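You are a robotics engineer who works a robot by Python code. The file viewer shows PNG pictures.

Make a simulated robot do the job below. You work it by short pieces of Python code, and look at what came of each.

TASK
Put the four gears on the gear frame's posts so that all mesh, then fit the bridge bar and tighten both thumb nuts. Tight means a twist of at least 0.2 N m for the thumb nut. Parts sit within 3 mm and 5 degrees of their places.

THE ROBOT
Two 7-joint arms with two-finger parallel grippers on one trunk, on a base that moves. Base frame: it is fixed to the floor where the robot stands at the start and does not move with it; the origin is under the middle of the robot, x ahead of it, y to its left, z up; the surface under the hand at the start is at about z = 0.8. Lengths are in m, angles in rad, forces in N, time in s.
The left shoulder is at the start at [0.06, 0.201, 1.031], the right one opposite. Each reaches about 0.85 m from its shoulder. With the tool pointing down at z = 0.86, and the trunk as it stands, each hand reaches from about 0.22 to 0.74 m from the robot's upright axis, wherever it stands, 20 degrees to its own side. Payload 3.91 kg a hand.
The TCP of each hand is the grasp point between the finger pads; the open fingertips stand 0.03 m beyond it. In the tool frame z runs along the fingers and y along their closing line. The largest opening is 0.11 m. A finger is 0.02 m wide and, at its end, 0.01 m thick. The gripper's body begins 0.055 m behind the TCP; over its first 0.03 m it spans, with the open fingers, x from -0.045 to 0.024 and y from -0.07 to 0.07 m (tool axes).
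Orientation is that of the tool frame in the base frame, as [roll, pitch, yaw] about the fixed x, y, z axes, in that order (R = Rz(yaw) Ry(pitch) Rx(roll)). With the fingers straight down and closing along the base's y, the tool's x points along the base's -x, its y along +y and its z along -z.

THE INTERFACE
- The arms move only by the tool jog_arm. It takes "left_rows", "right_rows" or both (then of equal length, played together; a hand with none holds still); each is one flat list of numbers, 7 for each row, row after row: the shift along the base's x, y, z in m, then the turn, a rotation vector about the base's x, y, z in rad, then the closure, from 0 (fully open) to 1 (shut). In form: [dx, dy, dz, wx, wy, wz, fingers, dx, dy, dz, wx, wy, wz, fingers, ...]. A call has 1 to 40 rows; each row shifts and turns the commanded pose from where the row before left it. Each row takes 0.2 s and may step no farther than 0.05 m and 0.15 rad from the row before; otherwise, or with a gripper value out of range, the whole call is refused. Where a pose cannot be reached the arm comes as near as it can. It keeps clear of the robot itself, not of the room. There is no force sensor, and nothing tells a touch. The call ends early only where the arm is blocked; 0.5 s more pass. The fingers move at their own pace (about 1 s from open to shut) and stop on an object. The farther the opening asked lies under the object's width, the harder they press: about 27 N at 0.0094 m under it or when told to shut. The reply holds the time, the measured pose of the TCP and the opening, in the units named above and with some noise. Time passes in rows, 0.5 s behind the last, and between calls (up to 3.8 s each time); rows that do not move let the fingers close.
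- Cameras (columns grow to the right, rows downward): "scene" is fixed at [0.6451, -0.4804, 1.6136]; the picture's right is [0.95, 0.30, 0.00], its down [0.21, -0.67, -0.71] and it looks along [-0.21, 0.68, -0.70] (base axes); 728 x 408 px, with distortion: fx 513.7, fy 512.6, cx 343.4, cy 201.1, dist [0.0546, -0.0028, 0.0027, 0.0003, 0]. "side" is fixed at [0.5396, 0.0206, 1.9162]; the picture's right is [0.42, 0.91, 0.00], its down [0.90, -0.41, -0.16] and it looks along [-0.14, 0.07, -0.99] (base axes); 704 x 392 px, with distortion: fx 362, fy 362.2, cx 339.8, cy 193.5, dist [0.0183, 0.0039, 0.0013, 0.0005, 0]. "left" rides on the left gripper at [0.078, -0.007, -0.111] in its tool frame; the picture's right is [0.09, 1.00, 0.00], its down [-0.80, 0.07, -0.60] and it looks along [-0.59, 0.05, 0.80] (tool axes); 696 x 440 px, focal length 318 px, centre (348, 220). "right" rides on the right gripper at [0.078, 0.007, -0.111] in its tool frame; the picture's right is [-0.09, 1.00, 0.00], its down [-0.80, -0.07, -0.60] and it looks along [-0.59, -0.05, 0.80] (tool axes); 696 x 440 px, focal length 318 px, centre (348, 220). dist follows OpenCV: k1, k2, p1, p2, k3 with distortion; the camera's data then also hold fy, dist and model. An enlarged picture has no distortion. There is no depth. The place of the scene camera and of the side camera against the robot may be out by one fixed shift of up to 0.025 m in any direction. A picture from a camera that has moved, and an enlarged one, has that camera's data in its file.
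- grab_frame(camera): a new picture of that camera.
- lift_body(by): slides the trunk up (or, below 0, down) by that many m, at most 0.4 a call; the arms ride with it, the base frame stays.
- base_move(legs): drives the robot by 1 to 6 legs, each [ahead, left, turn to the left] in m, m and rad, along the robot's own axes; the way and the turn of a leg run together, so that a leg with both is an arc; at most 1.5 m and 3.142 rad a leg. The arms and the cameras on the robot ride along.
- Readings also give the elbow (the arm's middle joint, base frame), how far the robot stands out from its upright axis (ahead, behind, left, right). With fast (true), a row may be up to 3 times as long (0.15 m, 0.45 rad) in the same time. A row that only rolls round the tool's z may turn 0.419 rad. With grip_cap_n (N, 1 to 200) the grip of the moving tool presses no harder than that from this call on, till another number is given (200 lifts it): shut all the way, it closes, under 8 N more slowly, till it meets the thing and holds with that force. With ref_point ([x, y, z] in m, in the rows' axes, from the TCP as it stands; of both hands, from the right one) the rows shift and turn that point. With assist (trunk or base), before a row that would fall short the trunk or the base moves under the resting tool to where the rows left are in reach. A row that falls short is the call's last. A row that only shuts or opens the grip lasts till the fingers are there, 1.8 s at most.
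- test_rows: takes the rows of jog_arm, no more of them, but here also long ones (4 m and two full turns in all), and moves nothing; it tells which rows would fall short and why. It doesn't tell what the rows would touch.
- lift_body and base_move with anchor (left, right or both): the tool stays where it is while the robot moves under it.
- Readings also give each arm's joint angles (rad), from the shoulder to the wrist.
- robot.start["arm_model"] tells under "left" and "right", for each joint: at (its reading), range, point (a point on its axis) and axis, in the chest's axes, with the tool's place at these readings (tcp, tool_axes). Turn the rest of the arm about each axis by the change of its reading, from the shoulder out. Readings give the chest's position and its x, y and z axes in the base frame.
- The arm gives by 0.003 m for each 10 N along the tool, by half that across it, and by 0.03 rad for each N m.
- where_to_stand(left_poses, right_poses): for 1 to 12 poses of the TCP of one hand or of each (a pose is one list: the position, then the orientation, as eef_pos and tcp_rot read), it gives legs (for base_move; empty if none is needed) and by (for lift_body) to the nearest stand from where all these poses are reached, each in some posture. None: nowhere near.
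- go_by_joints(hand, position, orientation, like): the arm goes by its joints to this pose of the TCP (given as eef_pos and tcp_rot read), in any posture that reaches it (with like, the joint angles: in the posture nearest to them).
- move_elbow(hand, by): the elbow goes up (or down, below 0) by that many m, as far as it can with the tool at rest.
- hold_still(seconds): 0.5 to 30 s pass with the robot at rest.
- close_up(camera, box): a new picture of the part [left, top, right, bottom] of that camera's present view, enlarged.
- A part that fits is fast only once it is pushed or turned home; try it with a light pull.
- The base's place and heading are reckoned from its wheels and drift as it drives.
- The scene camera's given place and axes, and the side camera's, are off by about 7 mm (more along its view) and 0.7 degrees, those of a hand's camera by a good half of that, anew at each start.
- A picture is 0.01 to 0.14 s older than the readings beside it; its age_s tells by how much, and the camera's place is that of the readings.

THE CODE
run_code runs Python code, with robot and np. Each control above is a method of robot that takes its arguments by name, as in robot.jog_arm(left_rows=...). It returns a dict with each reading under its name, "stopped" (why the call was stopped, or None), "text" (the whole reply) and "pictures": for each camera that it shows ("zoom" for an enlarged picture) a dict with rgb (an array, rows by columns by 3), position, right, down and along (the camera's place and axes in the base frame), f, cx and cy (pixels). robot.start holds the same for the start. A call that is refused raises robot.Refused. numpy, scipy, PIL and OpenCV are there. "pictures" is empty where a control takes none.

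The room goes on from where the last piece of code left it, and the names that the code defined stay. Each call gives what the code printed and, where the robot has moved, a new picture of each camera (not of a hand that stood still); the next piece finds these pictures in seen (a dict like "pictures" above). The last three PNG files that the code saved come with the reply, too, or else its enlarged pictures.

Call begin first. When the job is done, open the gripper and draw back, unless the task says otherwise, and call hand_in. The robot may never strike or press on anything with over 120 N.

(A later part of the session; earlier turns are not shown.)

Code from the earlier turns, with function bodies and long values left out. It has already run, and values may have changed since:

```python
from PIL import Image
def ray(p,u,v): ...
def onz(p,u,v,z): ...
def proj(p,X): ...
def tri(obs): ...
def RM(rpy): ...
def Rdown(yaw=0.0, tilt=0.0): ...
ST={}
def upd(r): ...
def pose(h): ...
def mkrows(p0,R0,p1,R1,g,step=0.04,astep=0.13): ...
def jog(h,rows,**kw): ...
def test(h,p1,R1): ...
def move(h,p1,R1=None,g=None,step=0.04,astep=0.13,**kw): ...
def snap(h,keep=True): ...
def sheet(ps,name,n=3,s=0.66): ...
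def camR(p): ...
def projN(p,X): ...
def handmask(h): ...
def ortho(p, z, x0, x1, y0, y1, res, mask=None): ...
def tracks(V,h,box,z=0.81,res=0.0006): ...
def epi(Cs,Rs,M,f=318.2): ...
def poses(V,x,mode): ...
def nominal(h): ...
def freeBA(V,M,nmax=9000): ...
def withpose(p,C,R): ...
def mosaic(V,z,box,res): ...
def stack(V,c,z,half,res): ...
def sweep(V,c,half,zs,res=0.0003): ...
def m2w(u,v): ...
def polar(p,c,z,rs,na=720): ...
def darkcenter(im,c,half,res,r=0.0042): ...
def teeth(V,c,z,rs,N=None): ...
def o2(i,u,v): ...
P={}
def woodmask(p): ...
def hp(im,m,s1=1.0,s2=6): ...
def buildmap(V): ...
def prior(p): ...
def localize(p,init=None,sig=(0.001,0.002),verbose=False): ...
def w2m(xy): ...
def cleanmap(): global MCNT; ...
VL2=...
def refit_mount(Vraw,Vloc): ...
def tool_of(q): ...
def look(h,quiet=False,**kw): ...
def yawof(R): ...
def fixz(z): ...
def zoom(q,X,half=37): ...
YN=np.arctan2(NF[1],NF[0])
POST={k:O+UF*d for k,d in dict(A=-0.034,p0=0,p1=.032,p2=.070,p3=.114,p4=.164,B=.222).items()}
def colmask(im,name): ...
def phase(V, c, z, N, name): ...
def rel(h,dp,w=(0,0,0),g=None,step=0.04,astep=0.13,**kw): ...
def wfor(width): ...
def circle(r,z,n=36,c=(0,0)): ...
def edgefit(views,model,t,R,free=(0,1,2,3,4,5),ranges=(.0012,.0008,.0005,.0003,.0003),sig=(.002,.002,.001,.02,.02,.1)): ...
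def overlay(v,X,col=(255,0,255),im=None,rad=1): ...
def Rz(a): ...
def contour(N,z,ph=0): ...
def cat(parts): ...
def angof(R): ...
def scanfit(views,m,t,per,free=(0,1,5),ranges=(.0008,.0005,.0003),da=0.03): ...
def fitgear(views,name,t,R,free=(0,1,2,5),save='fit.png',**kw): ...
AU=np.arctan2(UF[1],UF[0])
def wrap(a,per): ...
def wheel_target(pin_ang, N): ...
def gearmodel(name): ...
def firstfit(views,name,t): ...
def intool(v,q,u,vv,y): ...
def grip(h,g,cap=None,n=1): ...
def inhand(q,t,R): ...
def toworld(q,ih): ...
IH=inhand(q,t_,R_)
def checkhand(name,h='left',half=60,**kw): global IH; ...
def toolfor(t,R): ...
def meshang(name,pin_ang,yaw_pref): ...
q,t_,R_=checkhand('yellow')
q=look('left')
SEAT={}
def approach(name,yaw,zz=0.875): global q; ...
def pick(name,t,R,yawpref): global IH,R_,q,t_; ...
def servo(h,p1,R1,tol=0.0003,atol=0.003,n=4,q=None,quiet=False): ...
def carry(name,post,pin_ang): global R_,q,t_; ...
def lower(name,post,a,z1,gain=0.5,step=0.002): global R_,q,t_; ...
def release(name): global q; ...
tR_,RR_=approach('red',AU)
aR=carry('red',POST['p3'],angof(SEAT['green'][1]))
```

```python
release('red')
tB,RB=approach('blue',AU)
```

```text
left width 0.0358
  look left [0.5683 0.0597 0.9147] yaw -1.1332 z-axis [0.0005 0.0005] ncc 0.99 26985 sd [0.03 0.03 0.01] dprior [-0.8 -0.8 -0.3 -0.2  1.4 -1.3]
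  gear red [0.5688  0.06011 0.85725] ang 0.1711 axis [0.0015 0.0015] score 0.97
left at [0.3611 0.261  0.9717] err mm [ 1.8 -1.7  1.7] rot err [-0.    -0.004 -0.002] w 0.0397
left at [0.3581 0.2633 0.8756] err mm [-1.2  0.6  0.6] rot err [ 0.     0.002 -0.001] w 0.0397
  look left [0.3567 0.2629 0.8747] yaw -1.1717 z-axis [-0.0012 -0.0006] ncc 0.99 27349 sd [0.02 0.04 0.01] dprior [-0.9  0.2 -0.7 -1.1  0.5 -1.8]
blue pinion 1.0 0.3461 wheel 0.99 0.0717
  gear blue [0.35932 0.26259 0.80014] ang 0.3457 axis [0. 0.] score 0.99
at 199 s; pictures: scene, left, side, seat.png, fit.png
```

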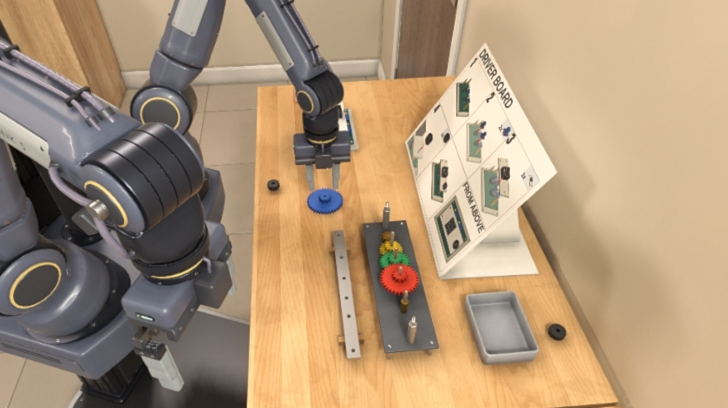

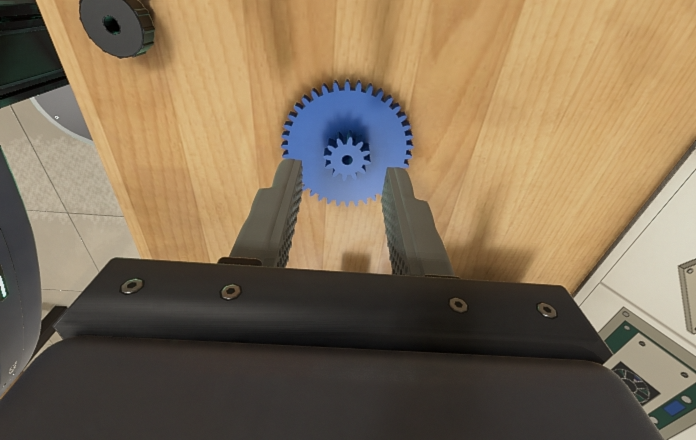

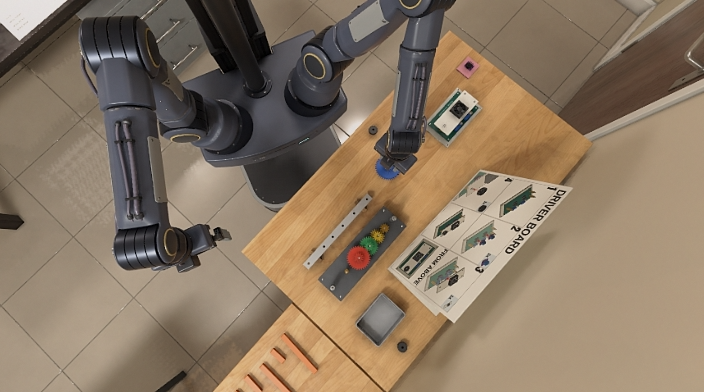

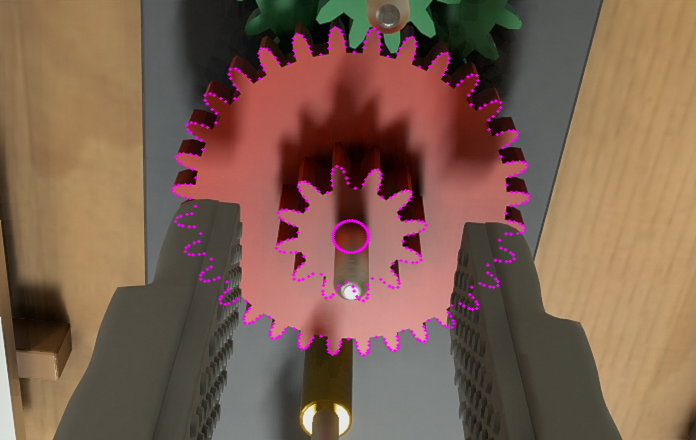

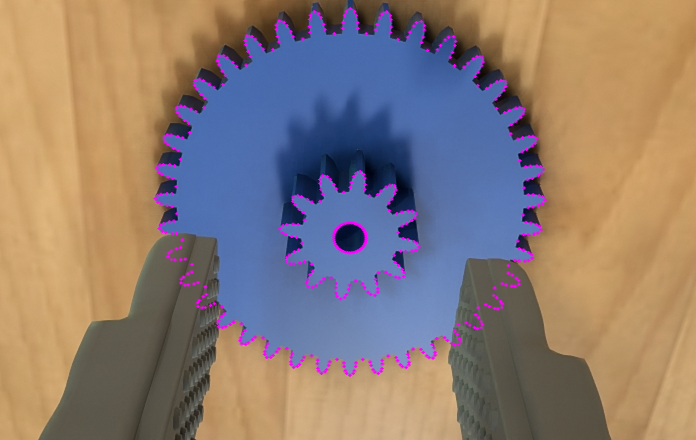

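```python
pick('blue',tB,RB,AU)
assert 0.024<ST['left_gripper_width']<0.028 and abs(IH[1][2,2])>0.9995
aB=carry('blue',POST['p4']+[-0.0002,0.0001,0],angof(SEAT['red'][1]))
```

```text
grasp yaw -0.9633128442234671
  servo 0 err mm [-2.61  0.26 19.75] mrad [  -0.7    1.1 -208.4] ncc 0.99 [0.02 0.04 0.01]
  servo 1 err mm [-0.28  0.83  0.81] mrad [-1.5  4.4 -3.8] ncc 0.99 [0.02 0.03 0.01]
  servo 2 err mm [-0.13 -0.1   0.12] mrad [-1.3  4.5 -4.1] ncc 0.99 [0.02 0.03 0.01]
  servo 0 err mm [-0.13 -0.1  11.62] mrad [-1.3  4.5 -4.1] ncc 0.99 [0.02 0.03 0.01]
  servo 1 err mm [-0.62  0.81  0.77] mrad [ 0.9 -2.8 -4.2] ncc 0.99 [0.02 0.03 0.01]
  servo 2 err mm [-0.37 -0.01 -0.22] mrad [ 0.6 -1.8  4.7] ncc 0.99 [0.02 0.03 0.01]
  servo 0 err mm [-0.37 -0.01  3.98] mrad [ 0.6 -1.8  4.7] ncc 0.99 [0.02 0.03 0.01]
  servo 1 err mm [ 0.12 -0.74 -0.68] mrad [ 0.5 -1.8  4.5] ncc 0.99 [0.02 0.03 0.01]
  servo 2 err mm [0.2  0.05 0.38] mrad [ 0.1 -0.7 -4.2] ncc 0.99 [0.02 0.03 0.01]
left width 0.0319
left width 0.0259
  look left [0.3593 0.2626 0.84  ] yaw -0.9681 z-axis [-0.0007 -0.0006] ncc 0.99 24498 sd [0.02 0.03 0.01] dprior [ 0.   0.1 -0.  -0.7 -0.6  0.3]
  gear blue [0.35958 0.2628  0.80013] ang 0.3440 axis [ 0.0016 -0.0004] score 0.99
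  look left [0.3605 0.2645 0.8686] yaw -0.9677 z-axis [-0.0015 -0.001 ] ncc 0.99 27749 sd [0.02 0.03 0.01] dprior [-0.9  0.1  0.3 -0.7  0.8  0.5]
  gear blue [0.36082 0.26454 0.82858] ang 0.3442 axis [0.0026 0.0009] score 0.96
  in hand [-0.0001   0.00036  0.04002] [-0.0007  0.0008 -1.    ] w 0.0259
0.0881006490857628 [0.58807538 0.01401151 0.9700177 ] -1.223784138047992
left at [0.588  0.0112 0.9701] err mm [-0.1 -2.8  0.1] rot err [ 0.001 -0.003  0.006] w 0.0259
  servo 0 err mm [-0.71 -2.74 14.16] mrad [-0.5  0.5  5. ] ncc 0.99 [0.04 0.04 0.01]
  servo 1 err mm [-0.22 -0.27  0.37] mrad [-0.3  0.5  5.2] ncc 0.99 [0.03 0.04 0.01]
  servo 0 err mm [-0.22 -0.27 16.37] mrad [-0.3  0.5  5.2] ncc 0.99 [0.03 0.04 0.01]
  servo 1 err mm [ 0.43 -0.49  1.02] mrad [-0.3  0.5  5.1] ncc 0.99 [0.03 0.04 0.01]
  servo 2 err mm [-0.7  -0.36  0.13] mrad [-0.3  0.6  5.3] ncc 0.99 [0.03 0.03 0.01]
  servo 3 err mm [-0.91  0.03  0.24] mrad [ 0.1  1.6 -3.6] ncc 0.99 [0.03 0.04 0.01]
  servo 4 err mm [ 0.08 -0.28  0.33] mrad [ 0.   1.6 -3.6] ncc 0.99 [0.03 0.04 0.01]
  look left [0.5882 0.0138 0.9394] yaw -1.2273 z-axis [-0.0006 -0.0003] ncc 0.99 29661 sd [0.03 0.04 0.01] dprior [-0.8  0.1 -0.2 -0.   0.6 -0.8]
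  gear blue [0.58852 0.01382 0.89934] ang 0.0845 axis [0.0008 0.001 ] score 0.93
  in hand [-0.00006  0.00036  0.04002] [ 0.0005  0.0005 -1.    ] w 0.0259
[  0.02483759  -0.20595668 899.34239291]
at 218 s; pictures: scene, left, side, fit.png
```

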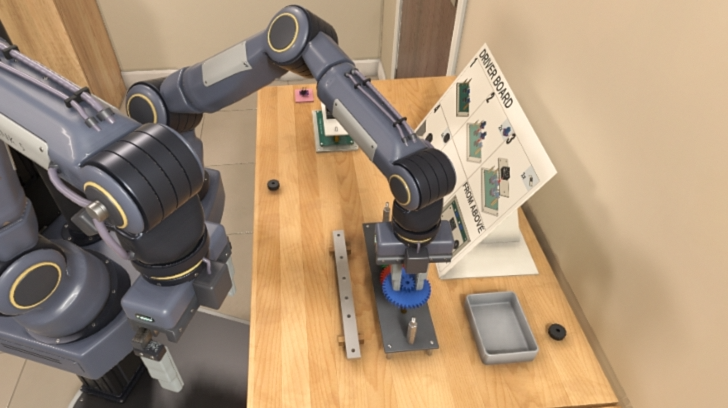

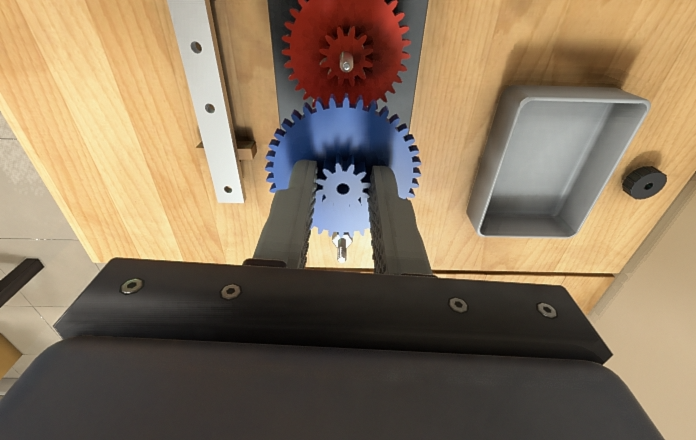

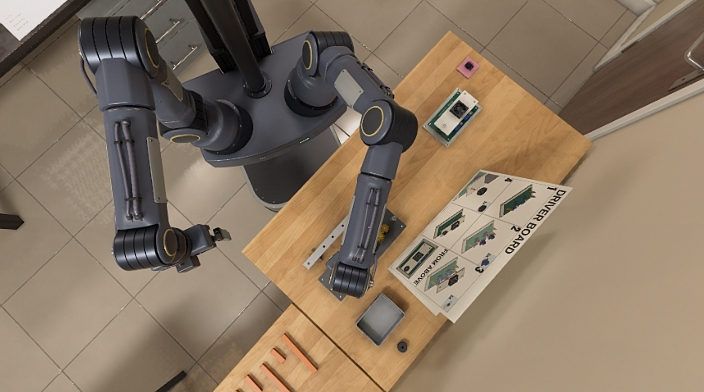

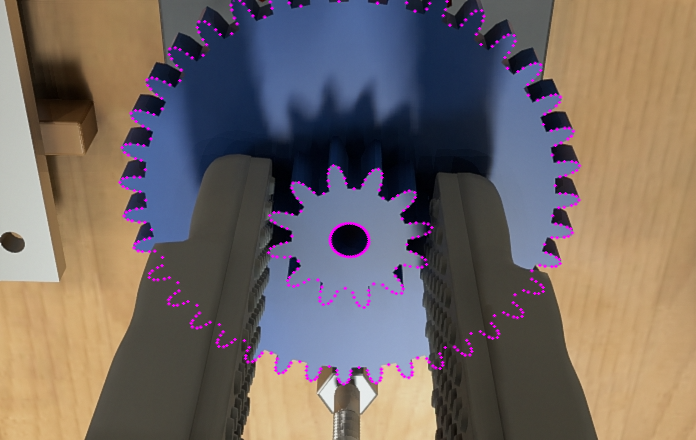

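```python
for z1 in(0.891,0.884,0.878,0.872,0.8658):
    if lower('blue',POST['p4']+[-0.0002,0.0001,0],aB,z1)>0.0017:break
```

```text
look left [0.5879 0.014  0.9304] yaw -1.2271 z-axis [ 0.0044 -0.0006] ncc 0.99 28760 sd [0.03 0.03 0.01] dprior [-0.3  0.  -0.1 -0.2 -0.  -0.6]
  gear blue [0.58844 0.01405 0.8905 ] ang 0.0846 axis [-0.0041  0.0019] score 0.95
  in hand [-0.00004  0.00039  0.03994] [ 0.0011  0.0008 -1.    ] w 0.0259
  -> off mm [-0.05  0.02 -0.5 ] ang err -0.0035
  look left [0.5879 0.0141 0.9249] yaw -1.2268 z-axis [ 0.0039 -0.0012] ncc 0.99 27996 sd [0.04 0.03 0.01] dprior [-0.3  0.4 -0.4 -0.1 -0.1  0.5]
  gear blue [0.58845 0.01408 0.88498] ang 0.0849 axis [-0.003   0.0027] score 0.95
  in hand [-0.00005  0.00038  0.03996] [ 0.0011  0.0014 -1.    ] w 0.0259
  -> off mm [-0.04  0.06  0.98] ang err -0.0032
  look left [0.5879 0.014  0.9175] yaw -1.2251 z-axis [0.0072 0.0006] ncc 0.99 27053 sd [0.04 0.03 0.01] dprior [-0.7 -0.4  0.8 -0.2 -0.   0.5]
  gear blue [0.58851 0.01409 0.87762] ang 0.0868 axis [-0.0073  0.0007] score 0.94
  in hand [-0.00003  0.00038  0.0399 ] [ 0.0012  0.0004 -1.    ] w 0.0259
  -> off mm [ 0.02  0.07 -0.38] ang err -0.0013
  look left [0.5879 0.014  0.912 ] yaw -1.2249 z-axis [0.0071 0.0001] ncc 0.99 25462 sd [0.04 0.04 0.01] dprior [ 0.1  0.1  0.1 -0.8  1.2  0.5]
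  gear blue [0.58853 0.01413 0.87206] ang 0.0867 axis [-0.0064  0.0011] score 0.92
  in hand [-0.00003  0.00038  0.03992] [ 0.0009  0.001  -1.    ] w 0.0259
  -> off mm [0.04 0.1  0.06] ang err -0.0014
  look left [0.5879 0.0138 0.9059] yaw -1.2246 z-axis [0.0058 0.0017] ncc 0.99 25152 sd [0.05 0.04 0.01] dprior [-0.3 -0.4 -0.4 -0.3  1.   0.9]
  gear blue [0.58851 0.01403 0.866  ] ang 0.0871 axis [-0.0045 -0.001 ] score 0.93
  in hand [0.00001 0.00037 0.03985] [ 0.0002  0.0014 -1.    ] w 0.0259
  -> off mm [0.01 0.   0.2 ] ang err -0.0010
at 227 s; pictures: scene, left, side, fit.png
```

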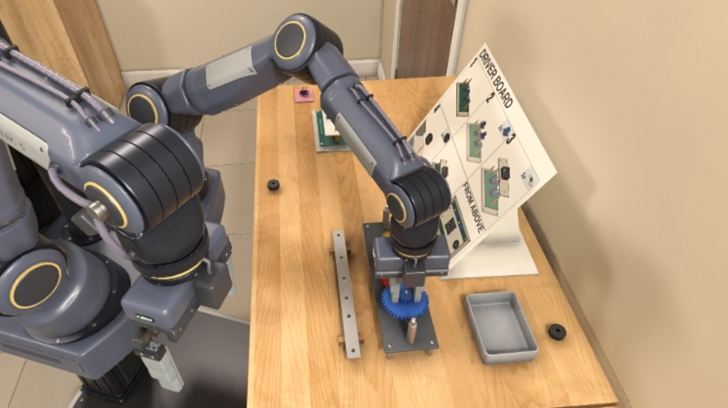

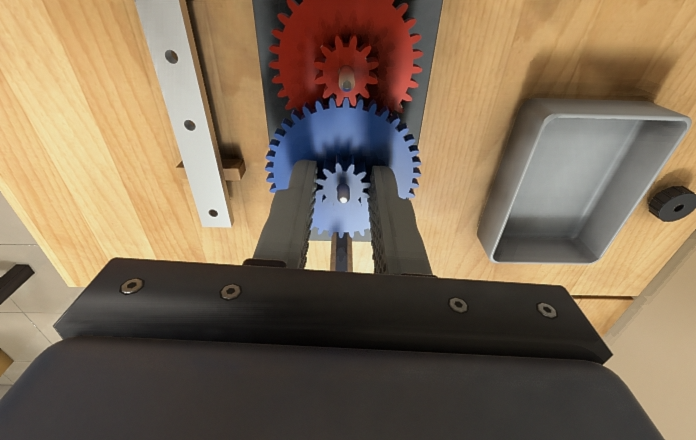

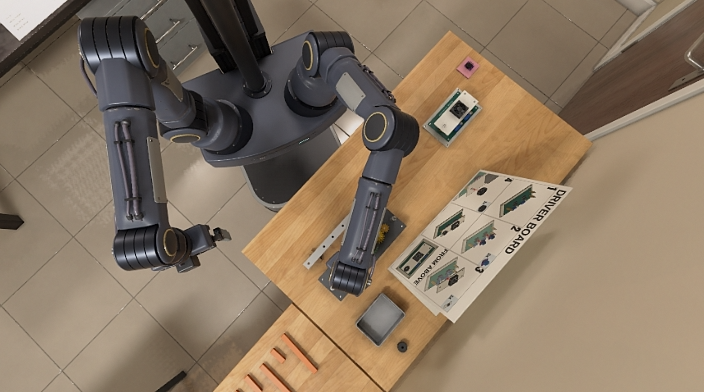

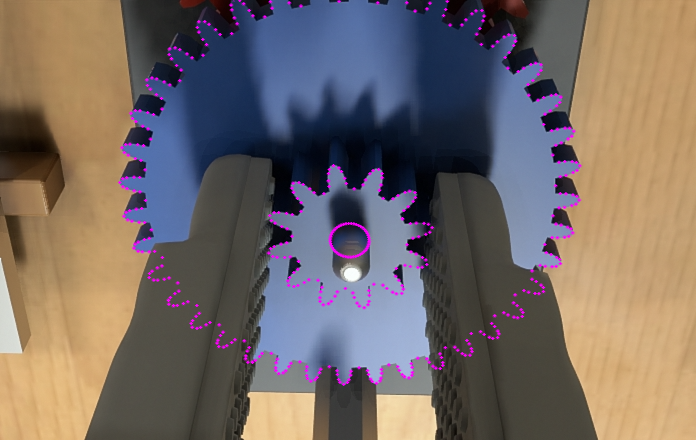

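```python
release('blue')
ZS=[]
for name in('B','A'):
  for yaw in(YN-np.pi/2,YN):
    move('left',[*POST[name][:2],0.965],Rdown(yaw),g=0.3);q=look('left')
    z=zoom(q,[*POST[name][:2],0.897],37);ZS.append((name,z))
sheet([z for n,z in ZS],'z.png',2,1.0)
```

```text
left width 0.0359
  look left [0.5875 0.0146 0.925 ] yaw -1.2246 z-axis [0.0045 0.0021] ncc 0.99 28333 sd [0.03 0.03 0.01] dprior [ 0.1  0.5  0.5 -0.   0.6  0.3]
  gear blue [0.58849 0.01408 0.86605] ang 0.0880 axis [0.0025 0.0009] score 0.96
left at [ 0.6132 -0.0385  0.9633] err mm [ 1.8  0.9 -1.7] rot err [ 0.     0.007 -0.006] w 0.0762
  look left [ 0.6117 -0.0387  0.9642] yaw -1.1727 z-axis [-0.0056 -0.0006] ncc 0.98 25073 sd [0.06 0.07 0.02] dprior [-1.3 -0.4  0.1 -0.8 -0.8  0.7]
left at [ 0.6128 -0.0414  0.964 ] err mm [ 1.4 -2.  -1. ] rot err [ 0.008 -0.006  0.005] w 0.0762
  look left [ 0.611  -0.0416  0.9647] yaw 0.4057 z-axis [0.0068 0.0093] ncc 0.95 15735 sd [0.2  0.14 0.11] dprior [-1.4 -0.3  0.   0.6 -0.  -1.1]
left at [0.5095 0.1987 0.9664] err mm [-1.7  2.6  1.4] rot err [ 0.003 -0.002  0.003] w 0.0762
  look left [0.5092 0.1975 0.9661] yaw -1.1665 z-axis [-0.0017  0.0025] ncc 0.98 31584 sd [0.06 0.06 0.03] dprior [-0.  -0.9 -0.9  0.4  1.4 -1.2]
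left at [0.5108 0.1944 0.9639] err mm [-0.4 -1.7 -1.1] rot err [-0.001 -0.    -0.001] w 0.0762
  look left [0.511  0.1942 0.9641] yaw 0.4001 z-axis [ 0.0011 -0.0021] ncc 0.98 40111 sd [0.09 0.05 0.06] dprior [-0.3 -0.5 -0.2 -0.5 -0.7 -0.8]
at 243 s; pictures: scene, left, side, seat.png, z.png
```

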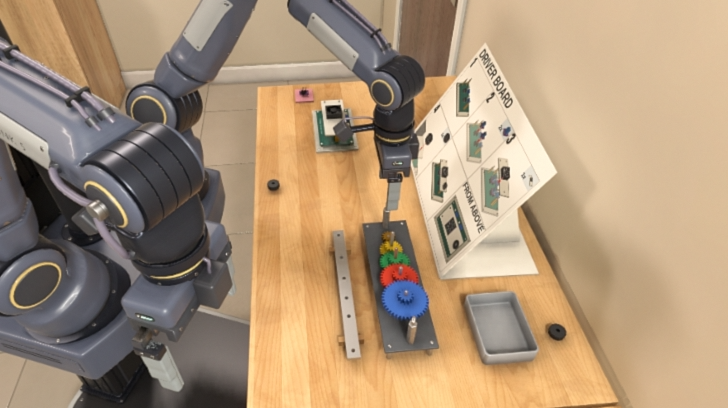

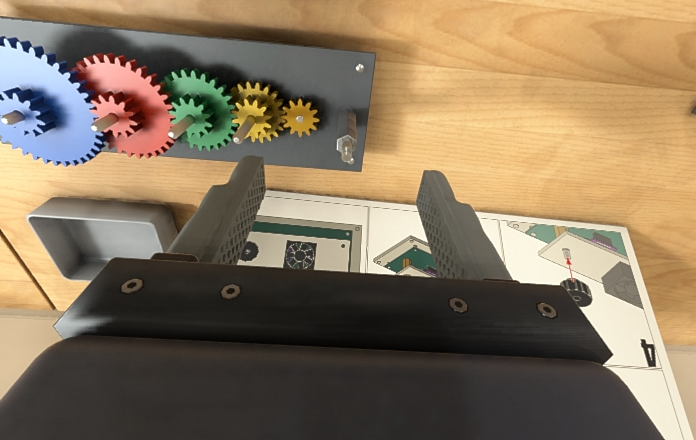

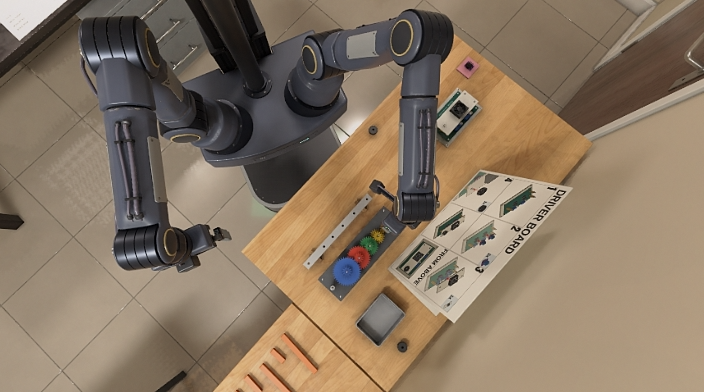

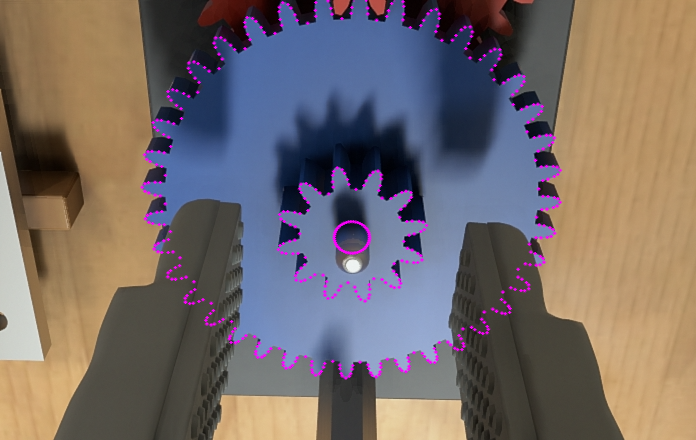

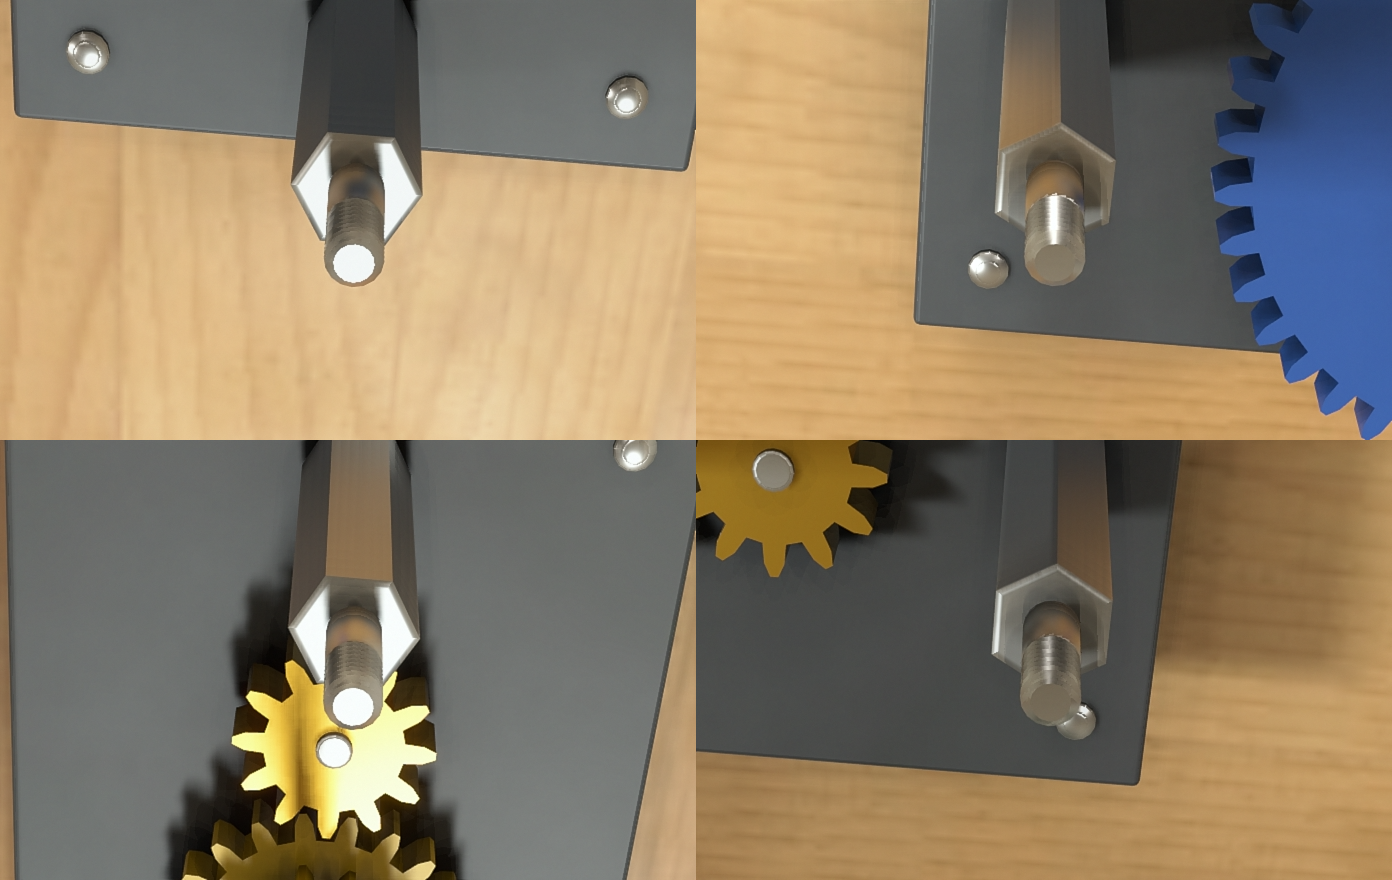

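```python
sB=tri([(ZS[0][1],353.5,264),(ZS[1][1],1054-696,263)]);sA=tri([(ZS[2][1],353.5,706-440),(ZS[3][1],1050-696,703-440)])
hB=tri([(ZS[0][1],357,189),(ZS[1][1],1055-696,185)]);hA=tri([(ZS[2][1],354.5,632-440),(ZS[3][1],1052-696,627-440)])
print(sB,sA,hB,hA,sep='\n');print(np.linalg.norm((sA[0]-sB[0])[:2]))
print(POST['A'],POST['B'])
BC=(P['barh1']+P['barh6'])/2;ub=P['barh1']-P['barh6'];ub[2]=0;ub/=np.linalg.norm(ub);print(BC,ub,np.arctan2(ub[1],ub[0]))
QB=[];ZB=[]
move('left',[*BC[:2],0.97],Rdown(YN))
for X,zz in((BC,0.92),(P['barh1']-0.02*ub,0.90),(P['barh6']+0.02*ub,0.90)):
    move('left',[X[0]+0.01,X[1]+0.004,zz+0.02],Rdown(YN));q=look('left');QB.append(q)
    z=zoom(q,X,45);ZB.append(z)
sheet(ZB+[QB[0]],'z.png',2,1.0)
print(ST['left_joint angles'])
```

```text
(array([ 0.61136012, -0.03919378,  0.9060577 ]), [array([-0.8, -1. ]), array([-0.9,  1. ])])
(array([0.51121953, 0.19623406, 0.90591254]), [array([-0.5, -0.5]), array([-0.5,  0.5])])
(array([ 0.61131926, -0.03915473,  0.88765891]), [array([-1.2, -1.5]), array([-1.3,  1.4])])
(array([0.51113944, 0.19625085, 0.88780466]), [array([-0.8, -0.9]), array([-0.8,  0.9])])
0.255840579350949
[0.51119341 0.1961277  0.        ] [ 0.61139444 -0.03944766  0.        ]
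[0.4742903  0.04002722 0.82401808] [-0.39198016  0.91997367  0.        ] 1.973579348243028
left at [0.4726 0.0406 0.9705] err mm [-1.7  0.6  0.5] rot err [-0.    -0.001 -0.001] w 0.0762
left at [0.484  0.0451 0.9407] err mm [-0.3  1.1  0.7] rot err [-0.001  0.002 -0.004] w 0.0762
  look left [0.4848 0.044  0.9408] yaw 0.3998 z-axis [ 0.0005 -0.0022] ncc 0.97 40994 sd [0.07 0.04 0.04] dprior [ 0.2 -0.8  0.   0.5 -0.1 -0.1]
left at [0.4423 0.1442 0.9182] err mm [ 0.4  0.8 -1.8] rot err [-0.002  0.001  0.003] w 0.0762
  look left [0.443  0.144  0.9187] yaw 0.4071 z-axis [-0.0006 -0.    ] ncc 0.98 30675 sd [0.09 0.05 0.05] dprior [ 0.4 -0.5 -0.1 -0.1 -0.9 -0. ]
left at [ 0.5281 -0.0594  0.9207] err mm [ 1.5 -4.   0.7] rot err [0.001 0.002 0.007] w 0.0762
  look left [ 0.5269 -0.0585  0.9197] yaw 0.4070 z-axis [-0.001   0.0006] ncc 0.96 19677 sd [0.2  0.08 0.08] dprior [-0.4  0.5 -0.7  1.   0.5 -0.6]
[-0.398, 1.023, 0.258, 1.178, -0.555, 1.213, 1.229]
at 249 s; pictures: scene, left, side, z.png
```

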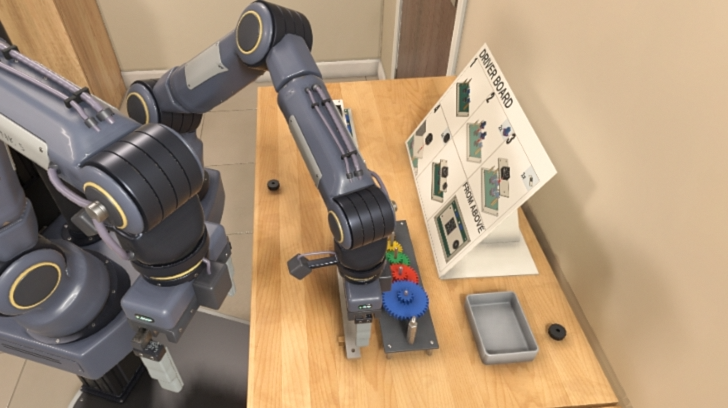

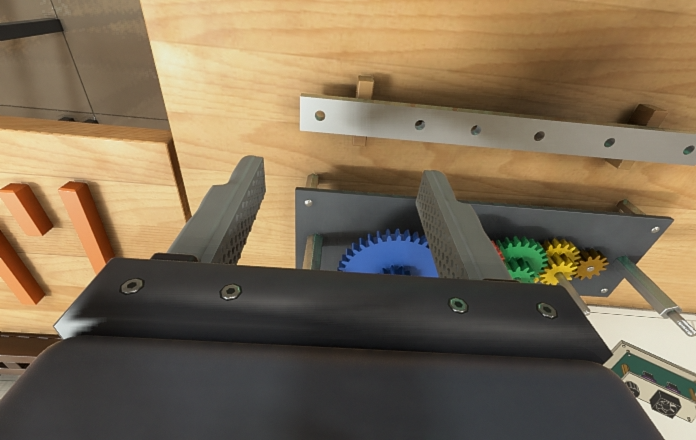

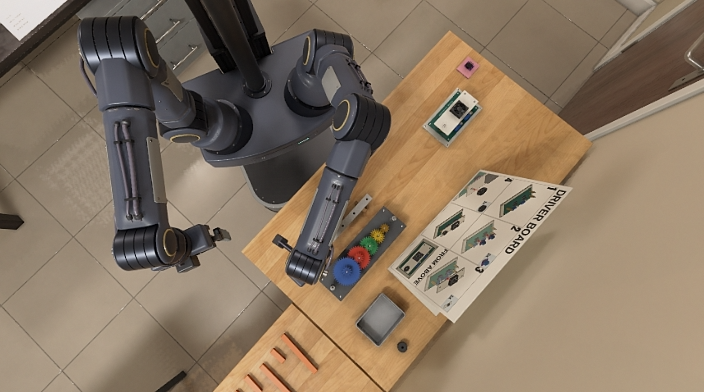

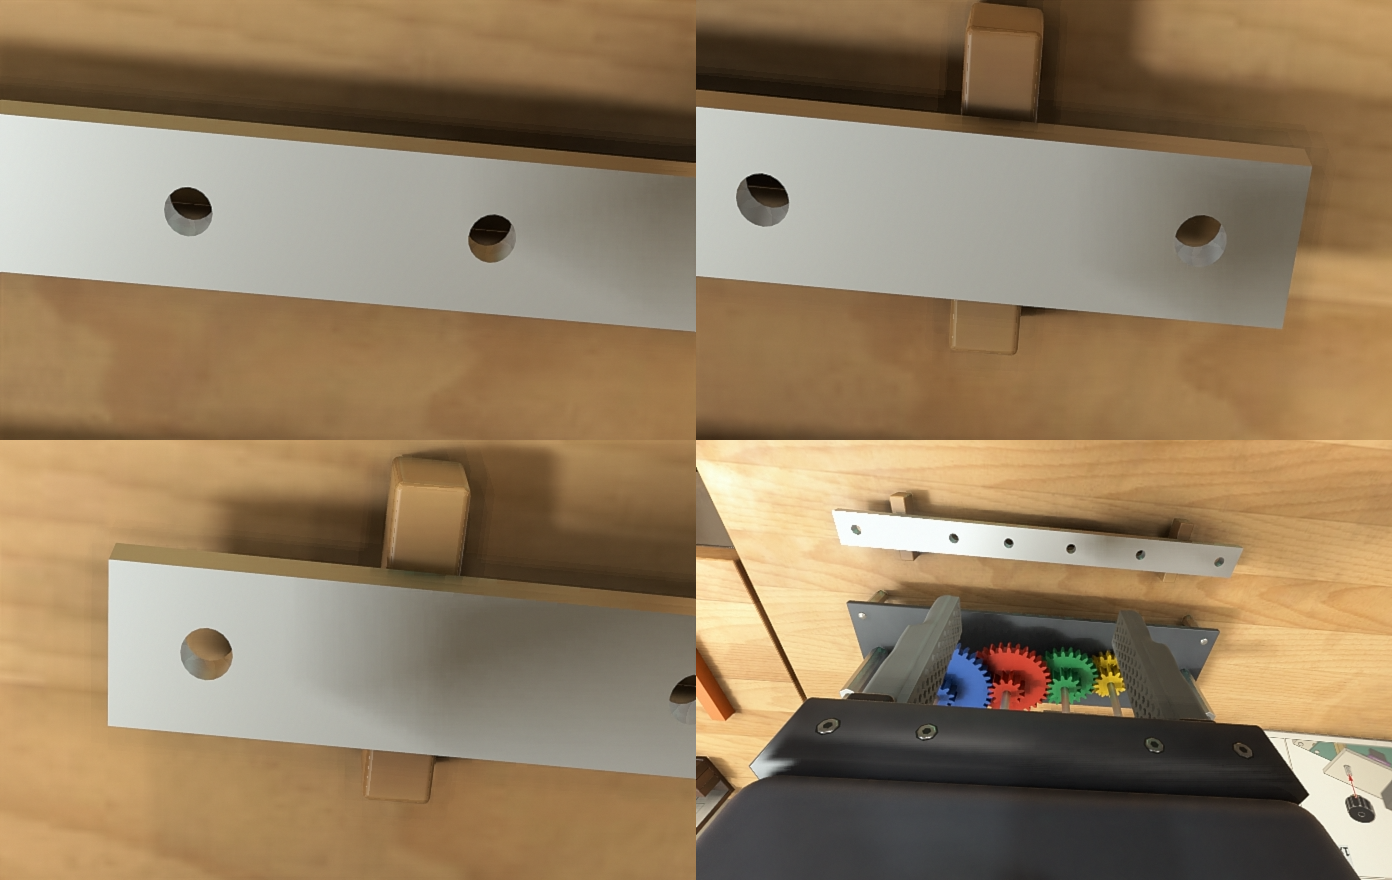

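```python
POST['A']=np.array([0.51118,0.19626,0]);POST['B']=np.array([0.61137,-0.03925,0])
UF=POST['B']-POST['A'];UF/=np.linalg.norm(UF);NF=np.array([-UF[1],UF[0],0]);AU=np.arctan2(UF[1],UF[0]);YN=AU+np.pi/2;FC=(POST['A']+POST['B'])/2
for n,k in(('yellow',.066),('green',.104),('red',.148),('blue',.198)):print(n,((SEAT[n][0]-POST['A']-UF*k)[:2]*1000).round(2))
HX=np.array([0,.066,.104,.148,.198,.256])-.128
def barmodel(r=0.0034,hw=0.011,hl=0.141,skip=None):
    parts=[circle(r,0,32,(x,0)) for x in HX]
    xs=np.arange(-hl+.003,hl-.002,0.003)
    if skip:xs=xs[(xs<skip[0])|(xs>skip[1])]
    for s in(1,-1):
        parts.append((np.c_[xs,0*xs+s*hw,0*xs],np.tile([0,s,0.],(len(xs),1))))
        ys=np.arange(-.009,.0091,.002);parts.append((np.c_[0*ys+s*hl,ys,0*ys],np.tile([s,0,0.],(len(ys),1))))
    return cat(parts)
for r0 in(.0033,.0034,.0035,.0036):
    tb,Rb,s=edgefit(ZB,barmodel(r0),BC,Rz(np.arctan2(ub[1],ub[0])));print(r0,tb.round(5),angof(Rb),Rb[:2,2].round(4),s)
Image.fromarray(np.hstack([overlay(v,barmodel()[0]@Rb.T+tb) for v in ZB[1:]])).save('fit.png')
yb=angof(Rb)
p0,R0=pose('left')
rows=mkrows(p0,R0,[*tb[:2],0.97],Rdown(YN),0.6)+mkrows(np.array([*tb[:2],0.97]),Rdown(YN),[*tb[:2],0.97],Rdown(yb),0.6)+mkrows(np.array([*tb[:2],0.97]),Rdown(yb),[*tb[:2],0.84],Rdown(yb),0.6)
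print(robot.test_rows(left_rows=[float(x) for r_ in rows for x in r_])['text'])
```

```text
yellow [-0.22 -0.12]
green [-0.23  0.1 ]
red [-0.32  0.03]
blue [-0.2   0.02]
0.0033 [0.47425 0.04024 0.82412] 1.9740623128221761 [-0.0051 -0.005 ] 0.8826215768388482
0.0034 [0.4742  0.04033 0.82422] 1.9738448526406782 [-0.0035 -0.0038] 0.9805587765901643
0.0035 [0.47414 0.04036 0.82436] 1.9734535967268314 [ 0.0008 -0.0006] 0.954330997261495
0.0036 [0.47409 0.04047 0.82437] 1.972750476717321 [0.0002 0.0016] 0.8028157214718166
every row is in reach
at 249 s; pictures: scene, side, fit.png
```

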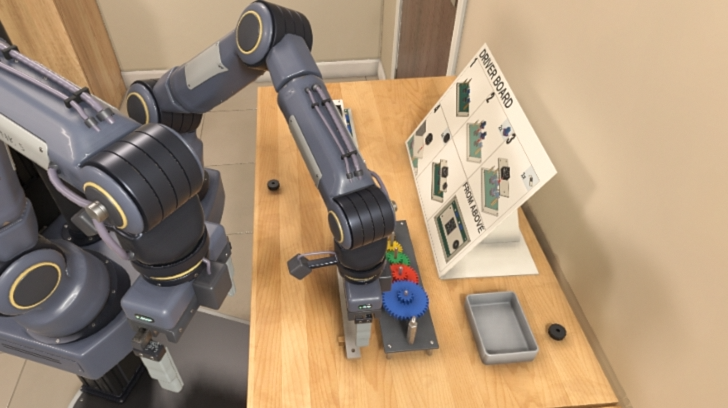

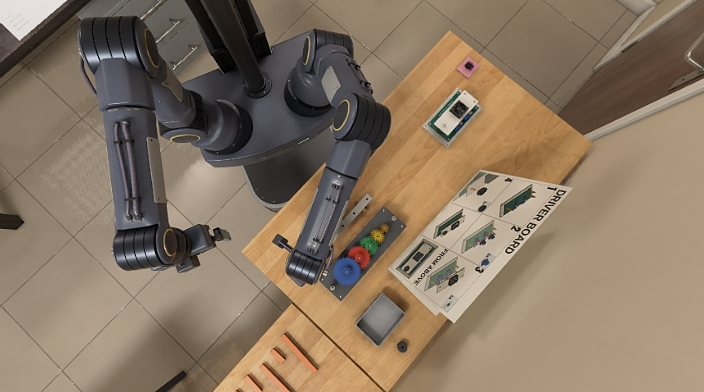

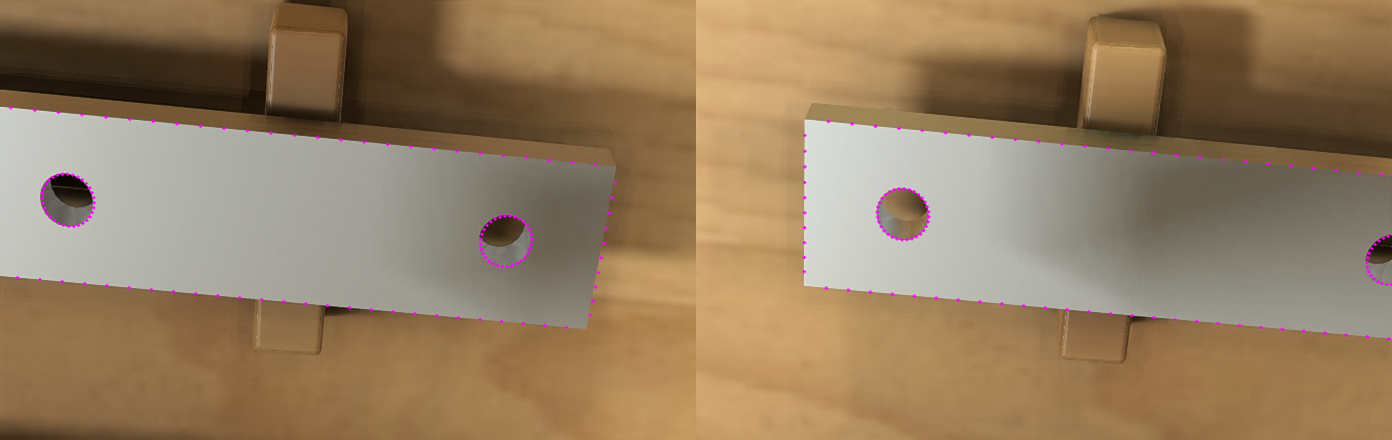

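```python
tb,Rb,s=edgefit(ZB,barmodel(.00343),BC,Rz(yb),free=(0,1,2,5));yb=angof(Rb);print(tb,yb,s)
move('left',[*tb[:2],0.97],Rdown(YN))
move('left',[*tb[:2],0.97],Rdown(yb),g=wfor(0.038))
print(ST['left_joint angles'])
q=servo('left',[*tb[:2],0.90],Rdown(yb),tol=0.001,atol=0.008,n=2)
```

```text
[0.47416651 0.04032684 0.82431516] 1.9731892706008418 0.9976738006233938
left at [0.4732 0.0406 0.9689] err mm [-1.   0.3 -1.1] rot err [-0.002 -0.004 -0.004] w 0.0762
left at [0.4751 0.0415 0.9707] err mm [0.9 1.2 0.7] rot err [ 0.001  0.007 -0.001] w 0.0378
[-0.492, 0.665, -0.063, 1.536, -0.305, 1.121, 2.571]
  servo 0 err mm [ 1.14  1.34 71.27] mrad [ 0.   8.8 -3.6] ncc 0.99 [0.05 0.08 0.03]
  servo 1 err mm [0.74 0.61 1.09] mrad [-4.8  0.2 -3.5] ncc 0.99 [0.04 0.06 0.02]
  servo 2 err mm [0.73 0.04 0.47] mrad [-4.8  0.2 -3.3] ncc 0.99 [0.04 0.06 0.02]
at 256 s; pictures: scene, left, side
```

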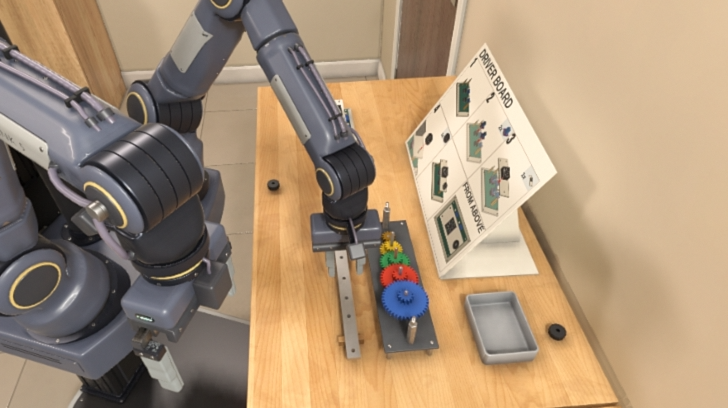

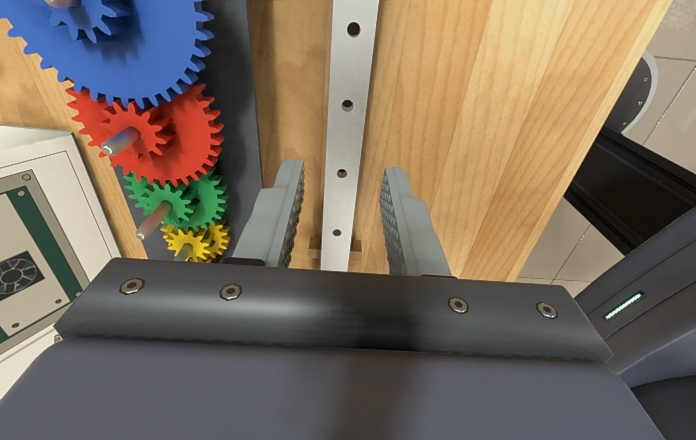

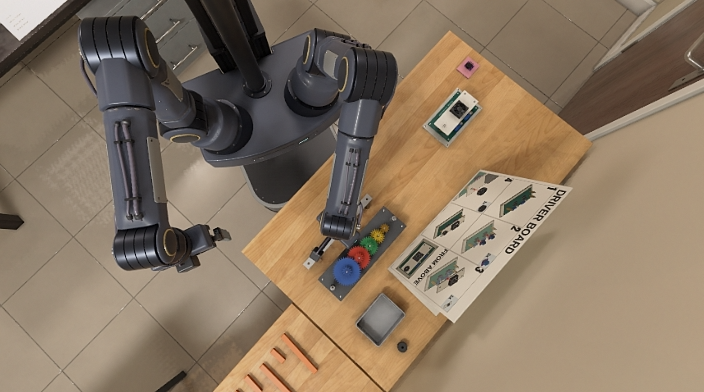

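```python
q=servo('left',[*tb[:2],0.86],Rdown(yb),tol=0.001,atol=0.008,n=1,q=q)
q=servo('left',[*tb[:2],0.8435],Rdown(yb),tol=0.0006,atol=0.007,n=3,q=q)
grip('left',wfor(0.029));grip('left',1.0,cap=200)
BM=barmodel(.00343,skip=(-0.016,0.05))
def checkbar(h='left',free=range(6),init=None):
    global IH
    q=look(h);t,R=toworld(q,IH) if init is None else init
    zs=[zoom(q,t+R@np.array([x,0,0]),45) for x in(-0.055,-0.02,0.025)]
    t,R,s=edgefit(zs,BM,t,R,free=free);IH=inhand(q,t,R)
    Image.fromarray(np.vstack([overlay(v,BM[0]@R.T+t) for v in zs])).save('fit.png')
    print('  bar',t.round(5),'ang %.4f'%angof(R),'slope x,y',R[2,:2].round(4),'score %.2f'%s,'in hand',IH[0].round(5),IH[1][:,0].round(4),'w',ST[h+'_gripper_width'])
    return q,t,R
q,t_,R_=checkbar(init=(tb,Rb))
rel('left',[0,0,0.03],step=0.005)
q,t_,R_=checkbar()
```

```text
servo 0 err mm [ 0.73  0.04 40.47] mrad [-4.8  0.2 -3.3] ncc 0.99 [0.04 0.06 0.02]
  servo 1 err mm [0.27 1.18 0.45] mrad [-3.5 -0.8  5.3] ncc 0.99 [0.04 0.09 0.05]
  servo 0 err mm [ 0.27  1.18 16.95] mrad [-3.5 -0.8  5.3] ncc 0.99 [0.04 0.09 0.05]
  servo 1 err mm [0.83 0.87 1.05] mrad [-3.8 -0.7  5.3] ncc 0.99 [0.04 0.09 0.05]
  servo 2 err mm [-0.41  0.28  0.28] mrad [1.  3.1 0.7] ncc 0.99 [0.04 0.08 0.06]
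left width 0.0312
left width 0.0215
  look left [0.4739 0.0402 0.844 ] yaw 1.9737 z-axis [-0.0004  0.0024] ncc 0.99 12524 sd [0.04 0.08 0.05] dprior [ 0.2  0.2  0.8  0.2 -1.8  0.8]
  bar [0.47359 0.04019 0.82442] ang 1.9724 slope x,y [-0.0006  0.0013] score 0.99 in hand [-0.00004  0.00034  0.01957] [-1.     -0.0013  0.003 ] w 0.0215
  look left [0.4735 0.0393 0.8728] yaw 1.9738 z-axis [-0.0013  0.0023] ncc 0.99 13611 sd [0.04 0.08 0.05] dprior [ 0.3  1.1  0.8 -0.7  0.6  1. ]
  bar [0.47312 0.03926 0.8532 ] ang 1.9725 slope x,y [0.0001 0.0034] score 1.00 in hand [-0.00004  0.00034  0.0196 ] [-1.     -0.0013  0.0026] w 0.0215
at 263 s; pictures: scene, left, side, fit.png
```

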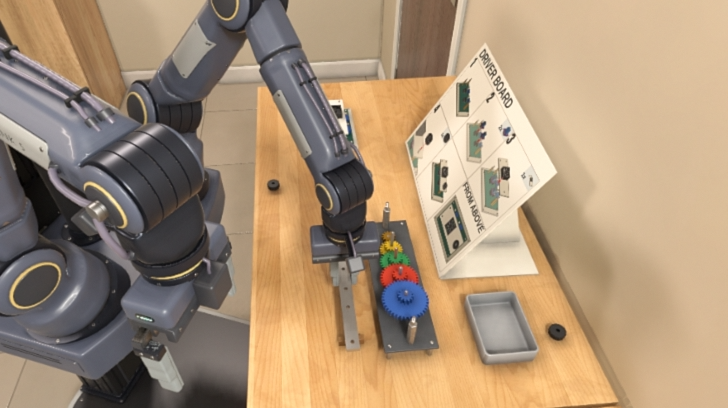

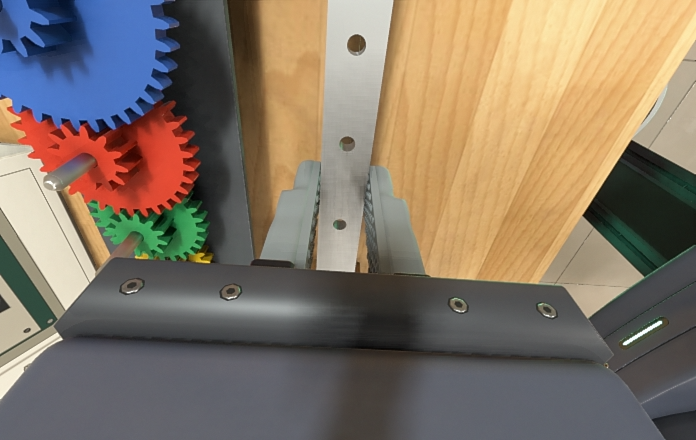

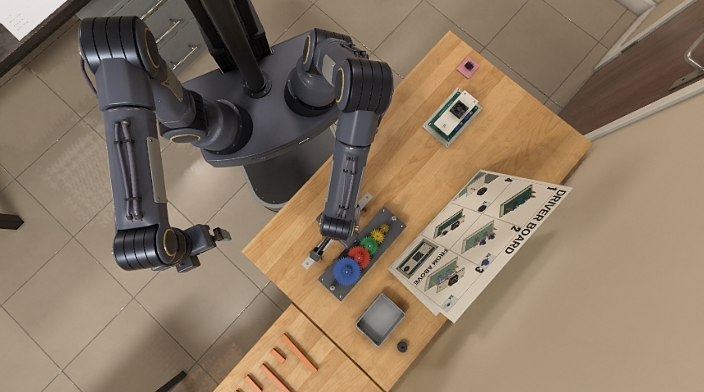

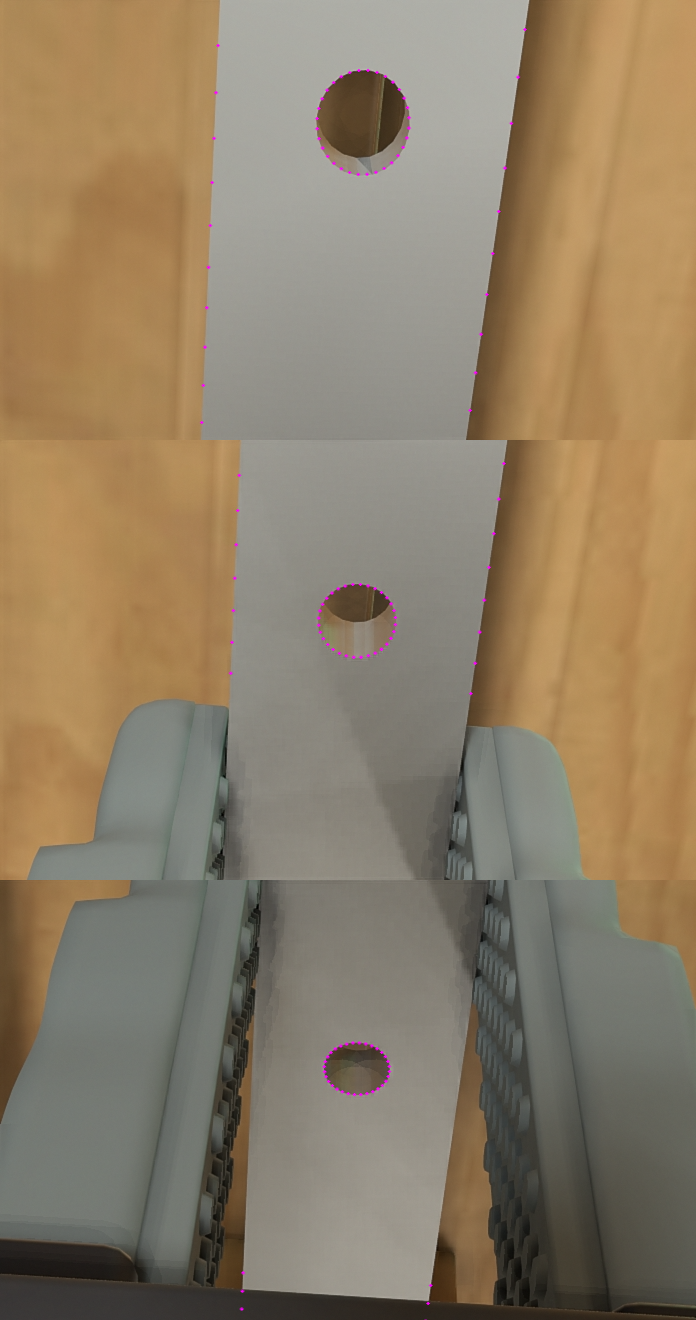

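```python
rel('left',[0,0,0.10],step=0.015)
rel('left',[0.02,0.01,0],[0,0,AU-yb],astep=0.09)
q,t_,R_=checkbar()
p,R=toolfor([*FC[:2],0.945],Rz(AU));move('left',p,R,step=0.015)
q=servo('left',*toolfor([*FC[:2],0.93],Rz(AU)),tol=0.0008,atol=0.005,n=3)
q,t_,R_=checkbar()
def barerr():
    for k,x in(('A',-.128),('B',.128)):
        e=t_+R_@np.array([x,0,0])-POST[k];print('   end',k,'along %.2f across %.2f top z %.2f'%(e@UF*1000,e@NF*1000,e[2]*1000))
barerr()
```

```text
look left [0.4949 0.0498 0.9739] yaw -1.1641 z-axis [-0.0022 -0.    ] ncc 0.99 22586 sd [0.05 0.08 0.03] dprior [ 0.2 -0.6  0.5 -0.4  2.  -1.1]
  bar [0.49518 0.04992 0.95439] ang -1.1653 slope x,y [-0.0047  0.0011] score 0.99 in hand [-0.       0.00034  0.01955] [-1.     -0.0012  0.0039] w 0.0215
left at [0.5615 0.0779 0.9667] err mm [ 0.5 -0.6  2.2] rot err [-0.004  0.001 -0.006] w 0.0215
  servo 0 err mm [-0.91 -0.42 16.18] mrad [-3.   1.4 -5.3] ncc 0.99 [0.04 0.05 0.02]
  servo 1 err mm [-0.32  0.52  0.51] mrad [-3.2  1.3 -5.2] ncc 0.99 [0.03 0.04 0.02]
  servo 2 err mm [-0.25  0.12  0.33] mrad [-3.1  1.3 -5.2] ncc 0.99 [0.03 0.04 0.02]
  servo 3 err mm [-0.2  -0.23  0.14] mrad [-3.1  1.3 -5.3] ncc 0.99 [0.04 0.04 0.02]
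  look left [0.5608 0.0783 0.9497] yaw -1.1726 z-axis [-0.0028 -0.0079] ncc 0.99 27243 sd [0.03 0.04 0.02] dprior [-0.8  0.  -0.   0.4  1.3 -0.4]
  bar [0.56104 0.07823 0.93015] ang -1.1738 slope x,y [ 0.0025 -0.0057] score 0.99 in hand [-0.00002  0.00034  0.01956] [-1.     -0.0011  0.0038] w 0.0215
   end A along 0.13 across 0.34 top z 929.83
   end B along 0.20 across -0.99 top z 930.46
at 278 s; pictures: scene, left, side, fit.png
```

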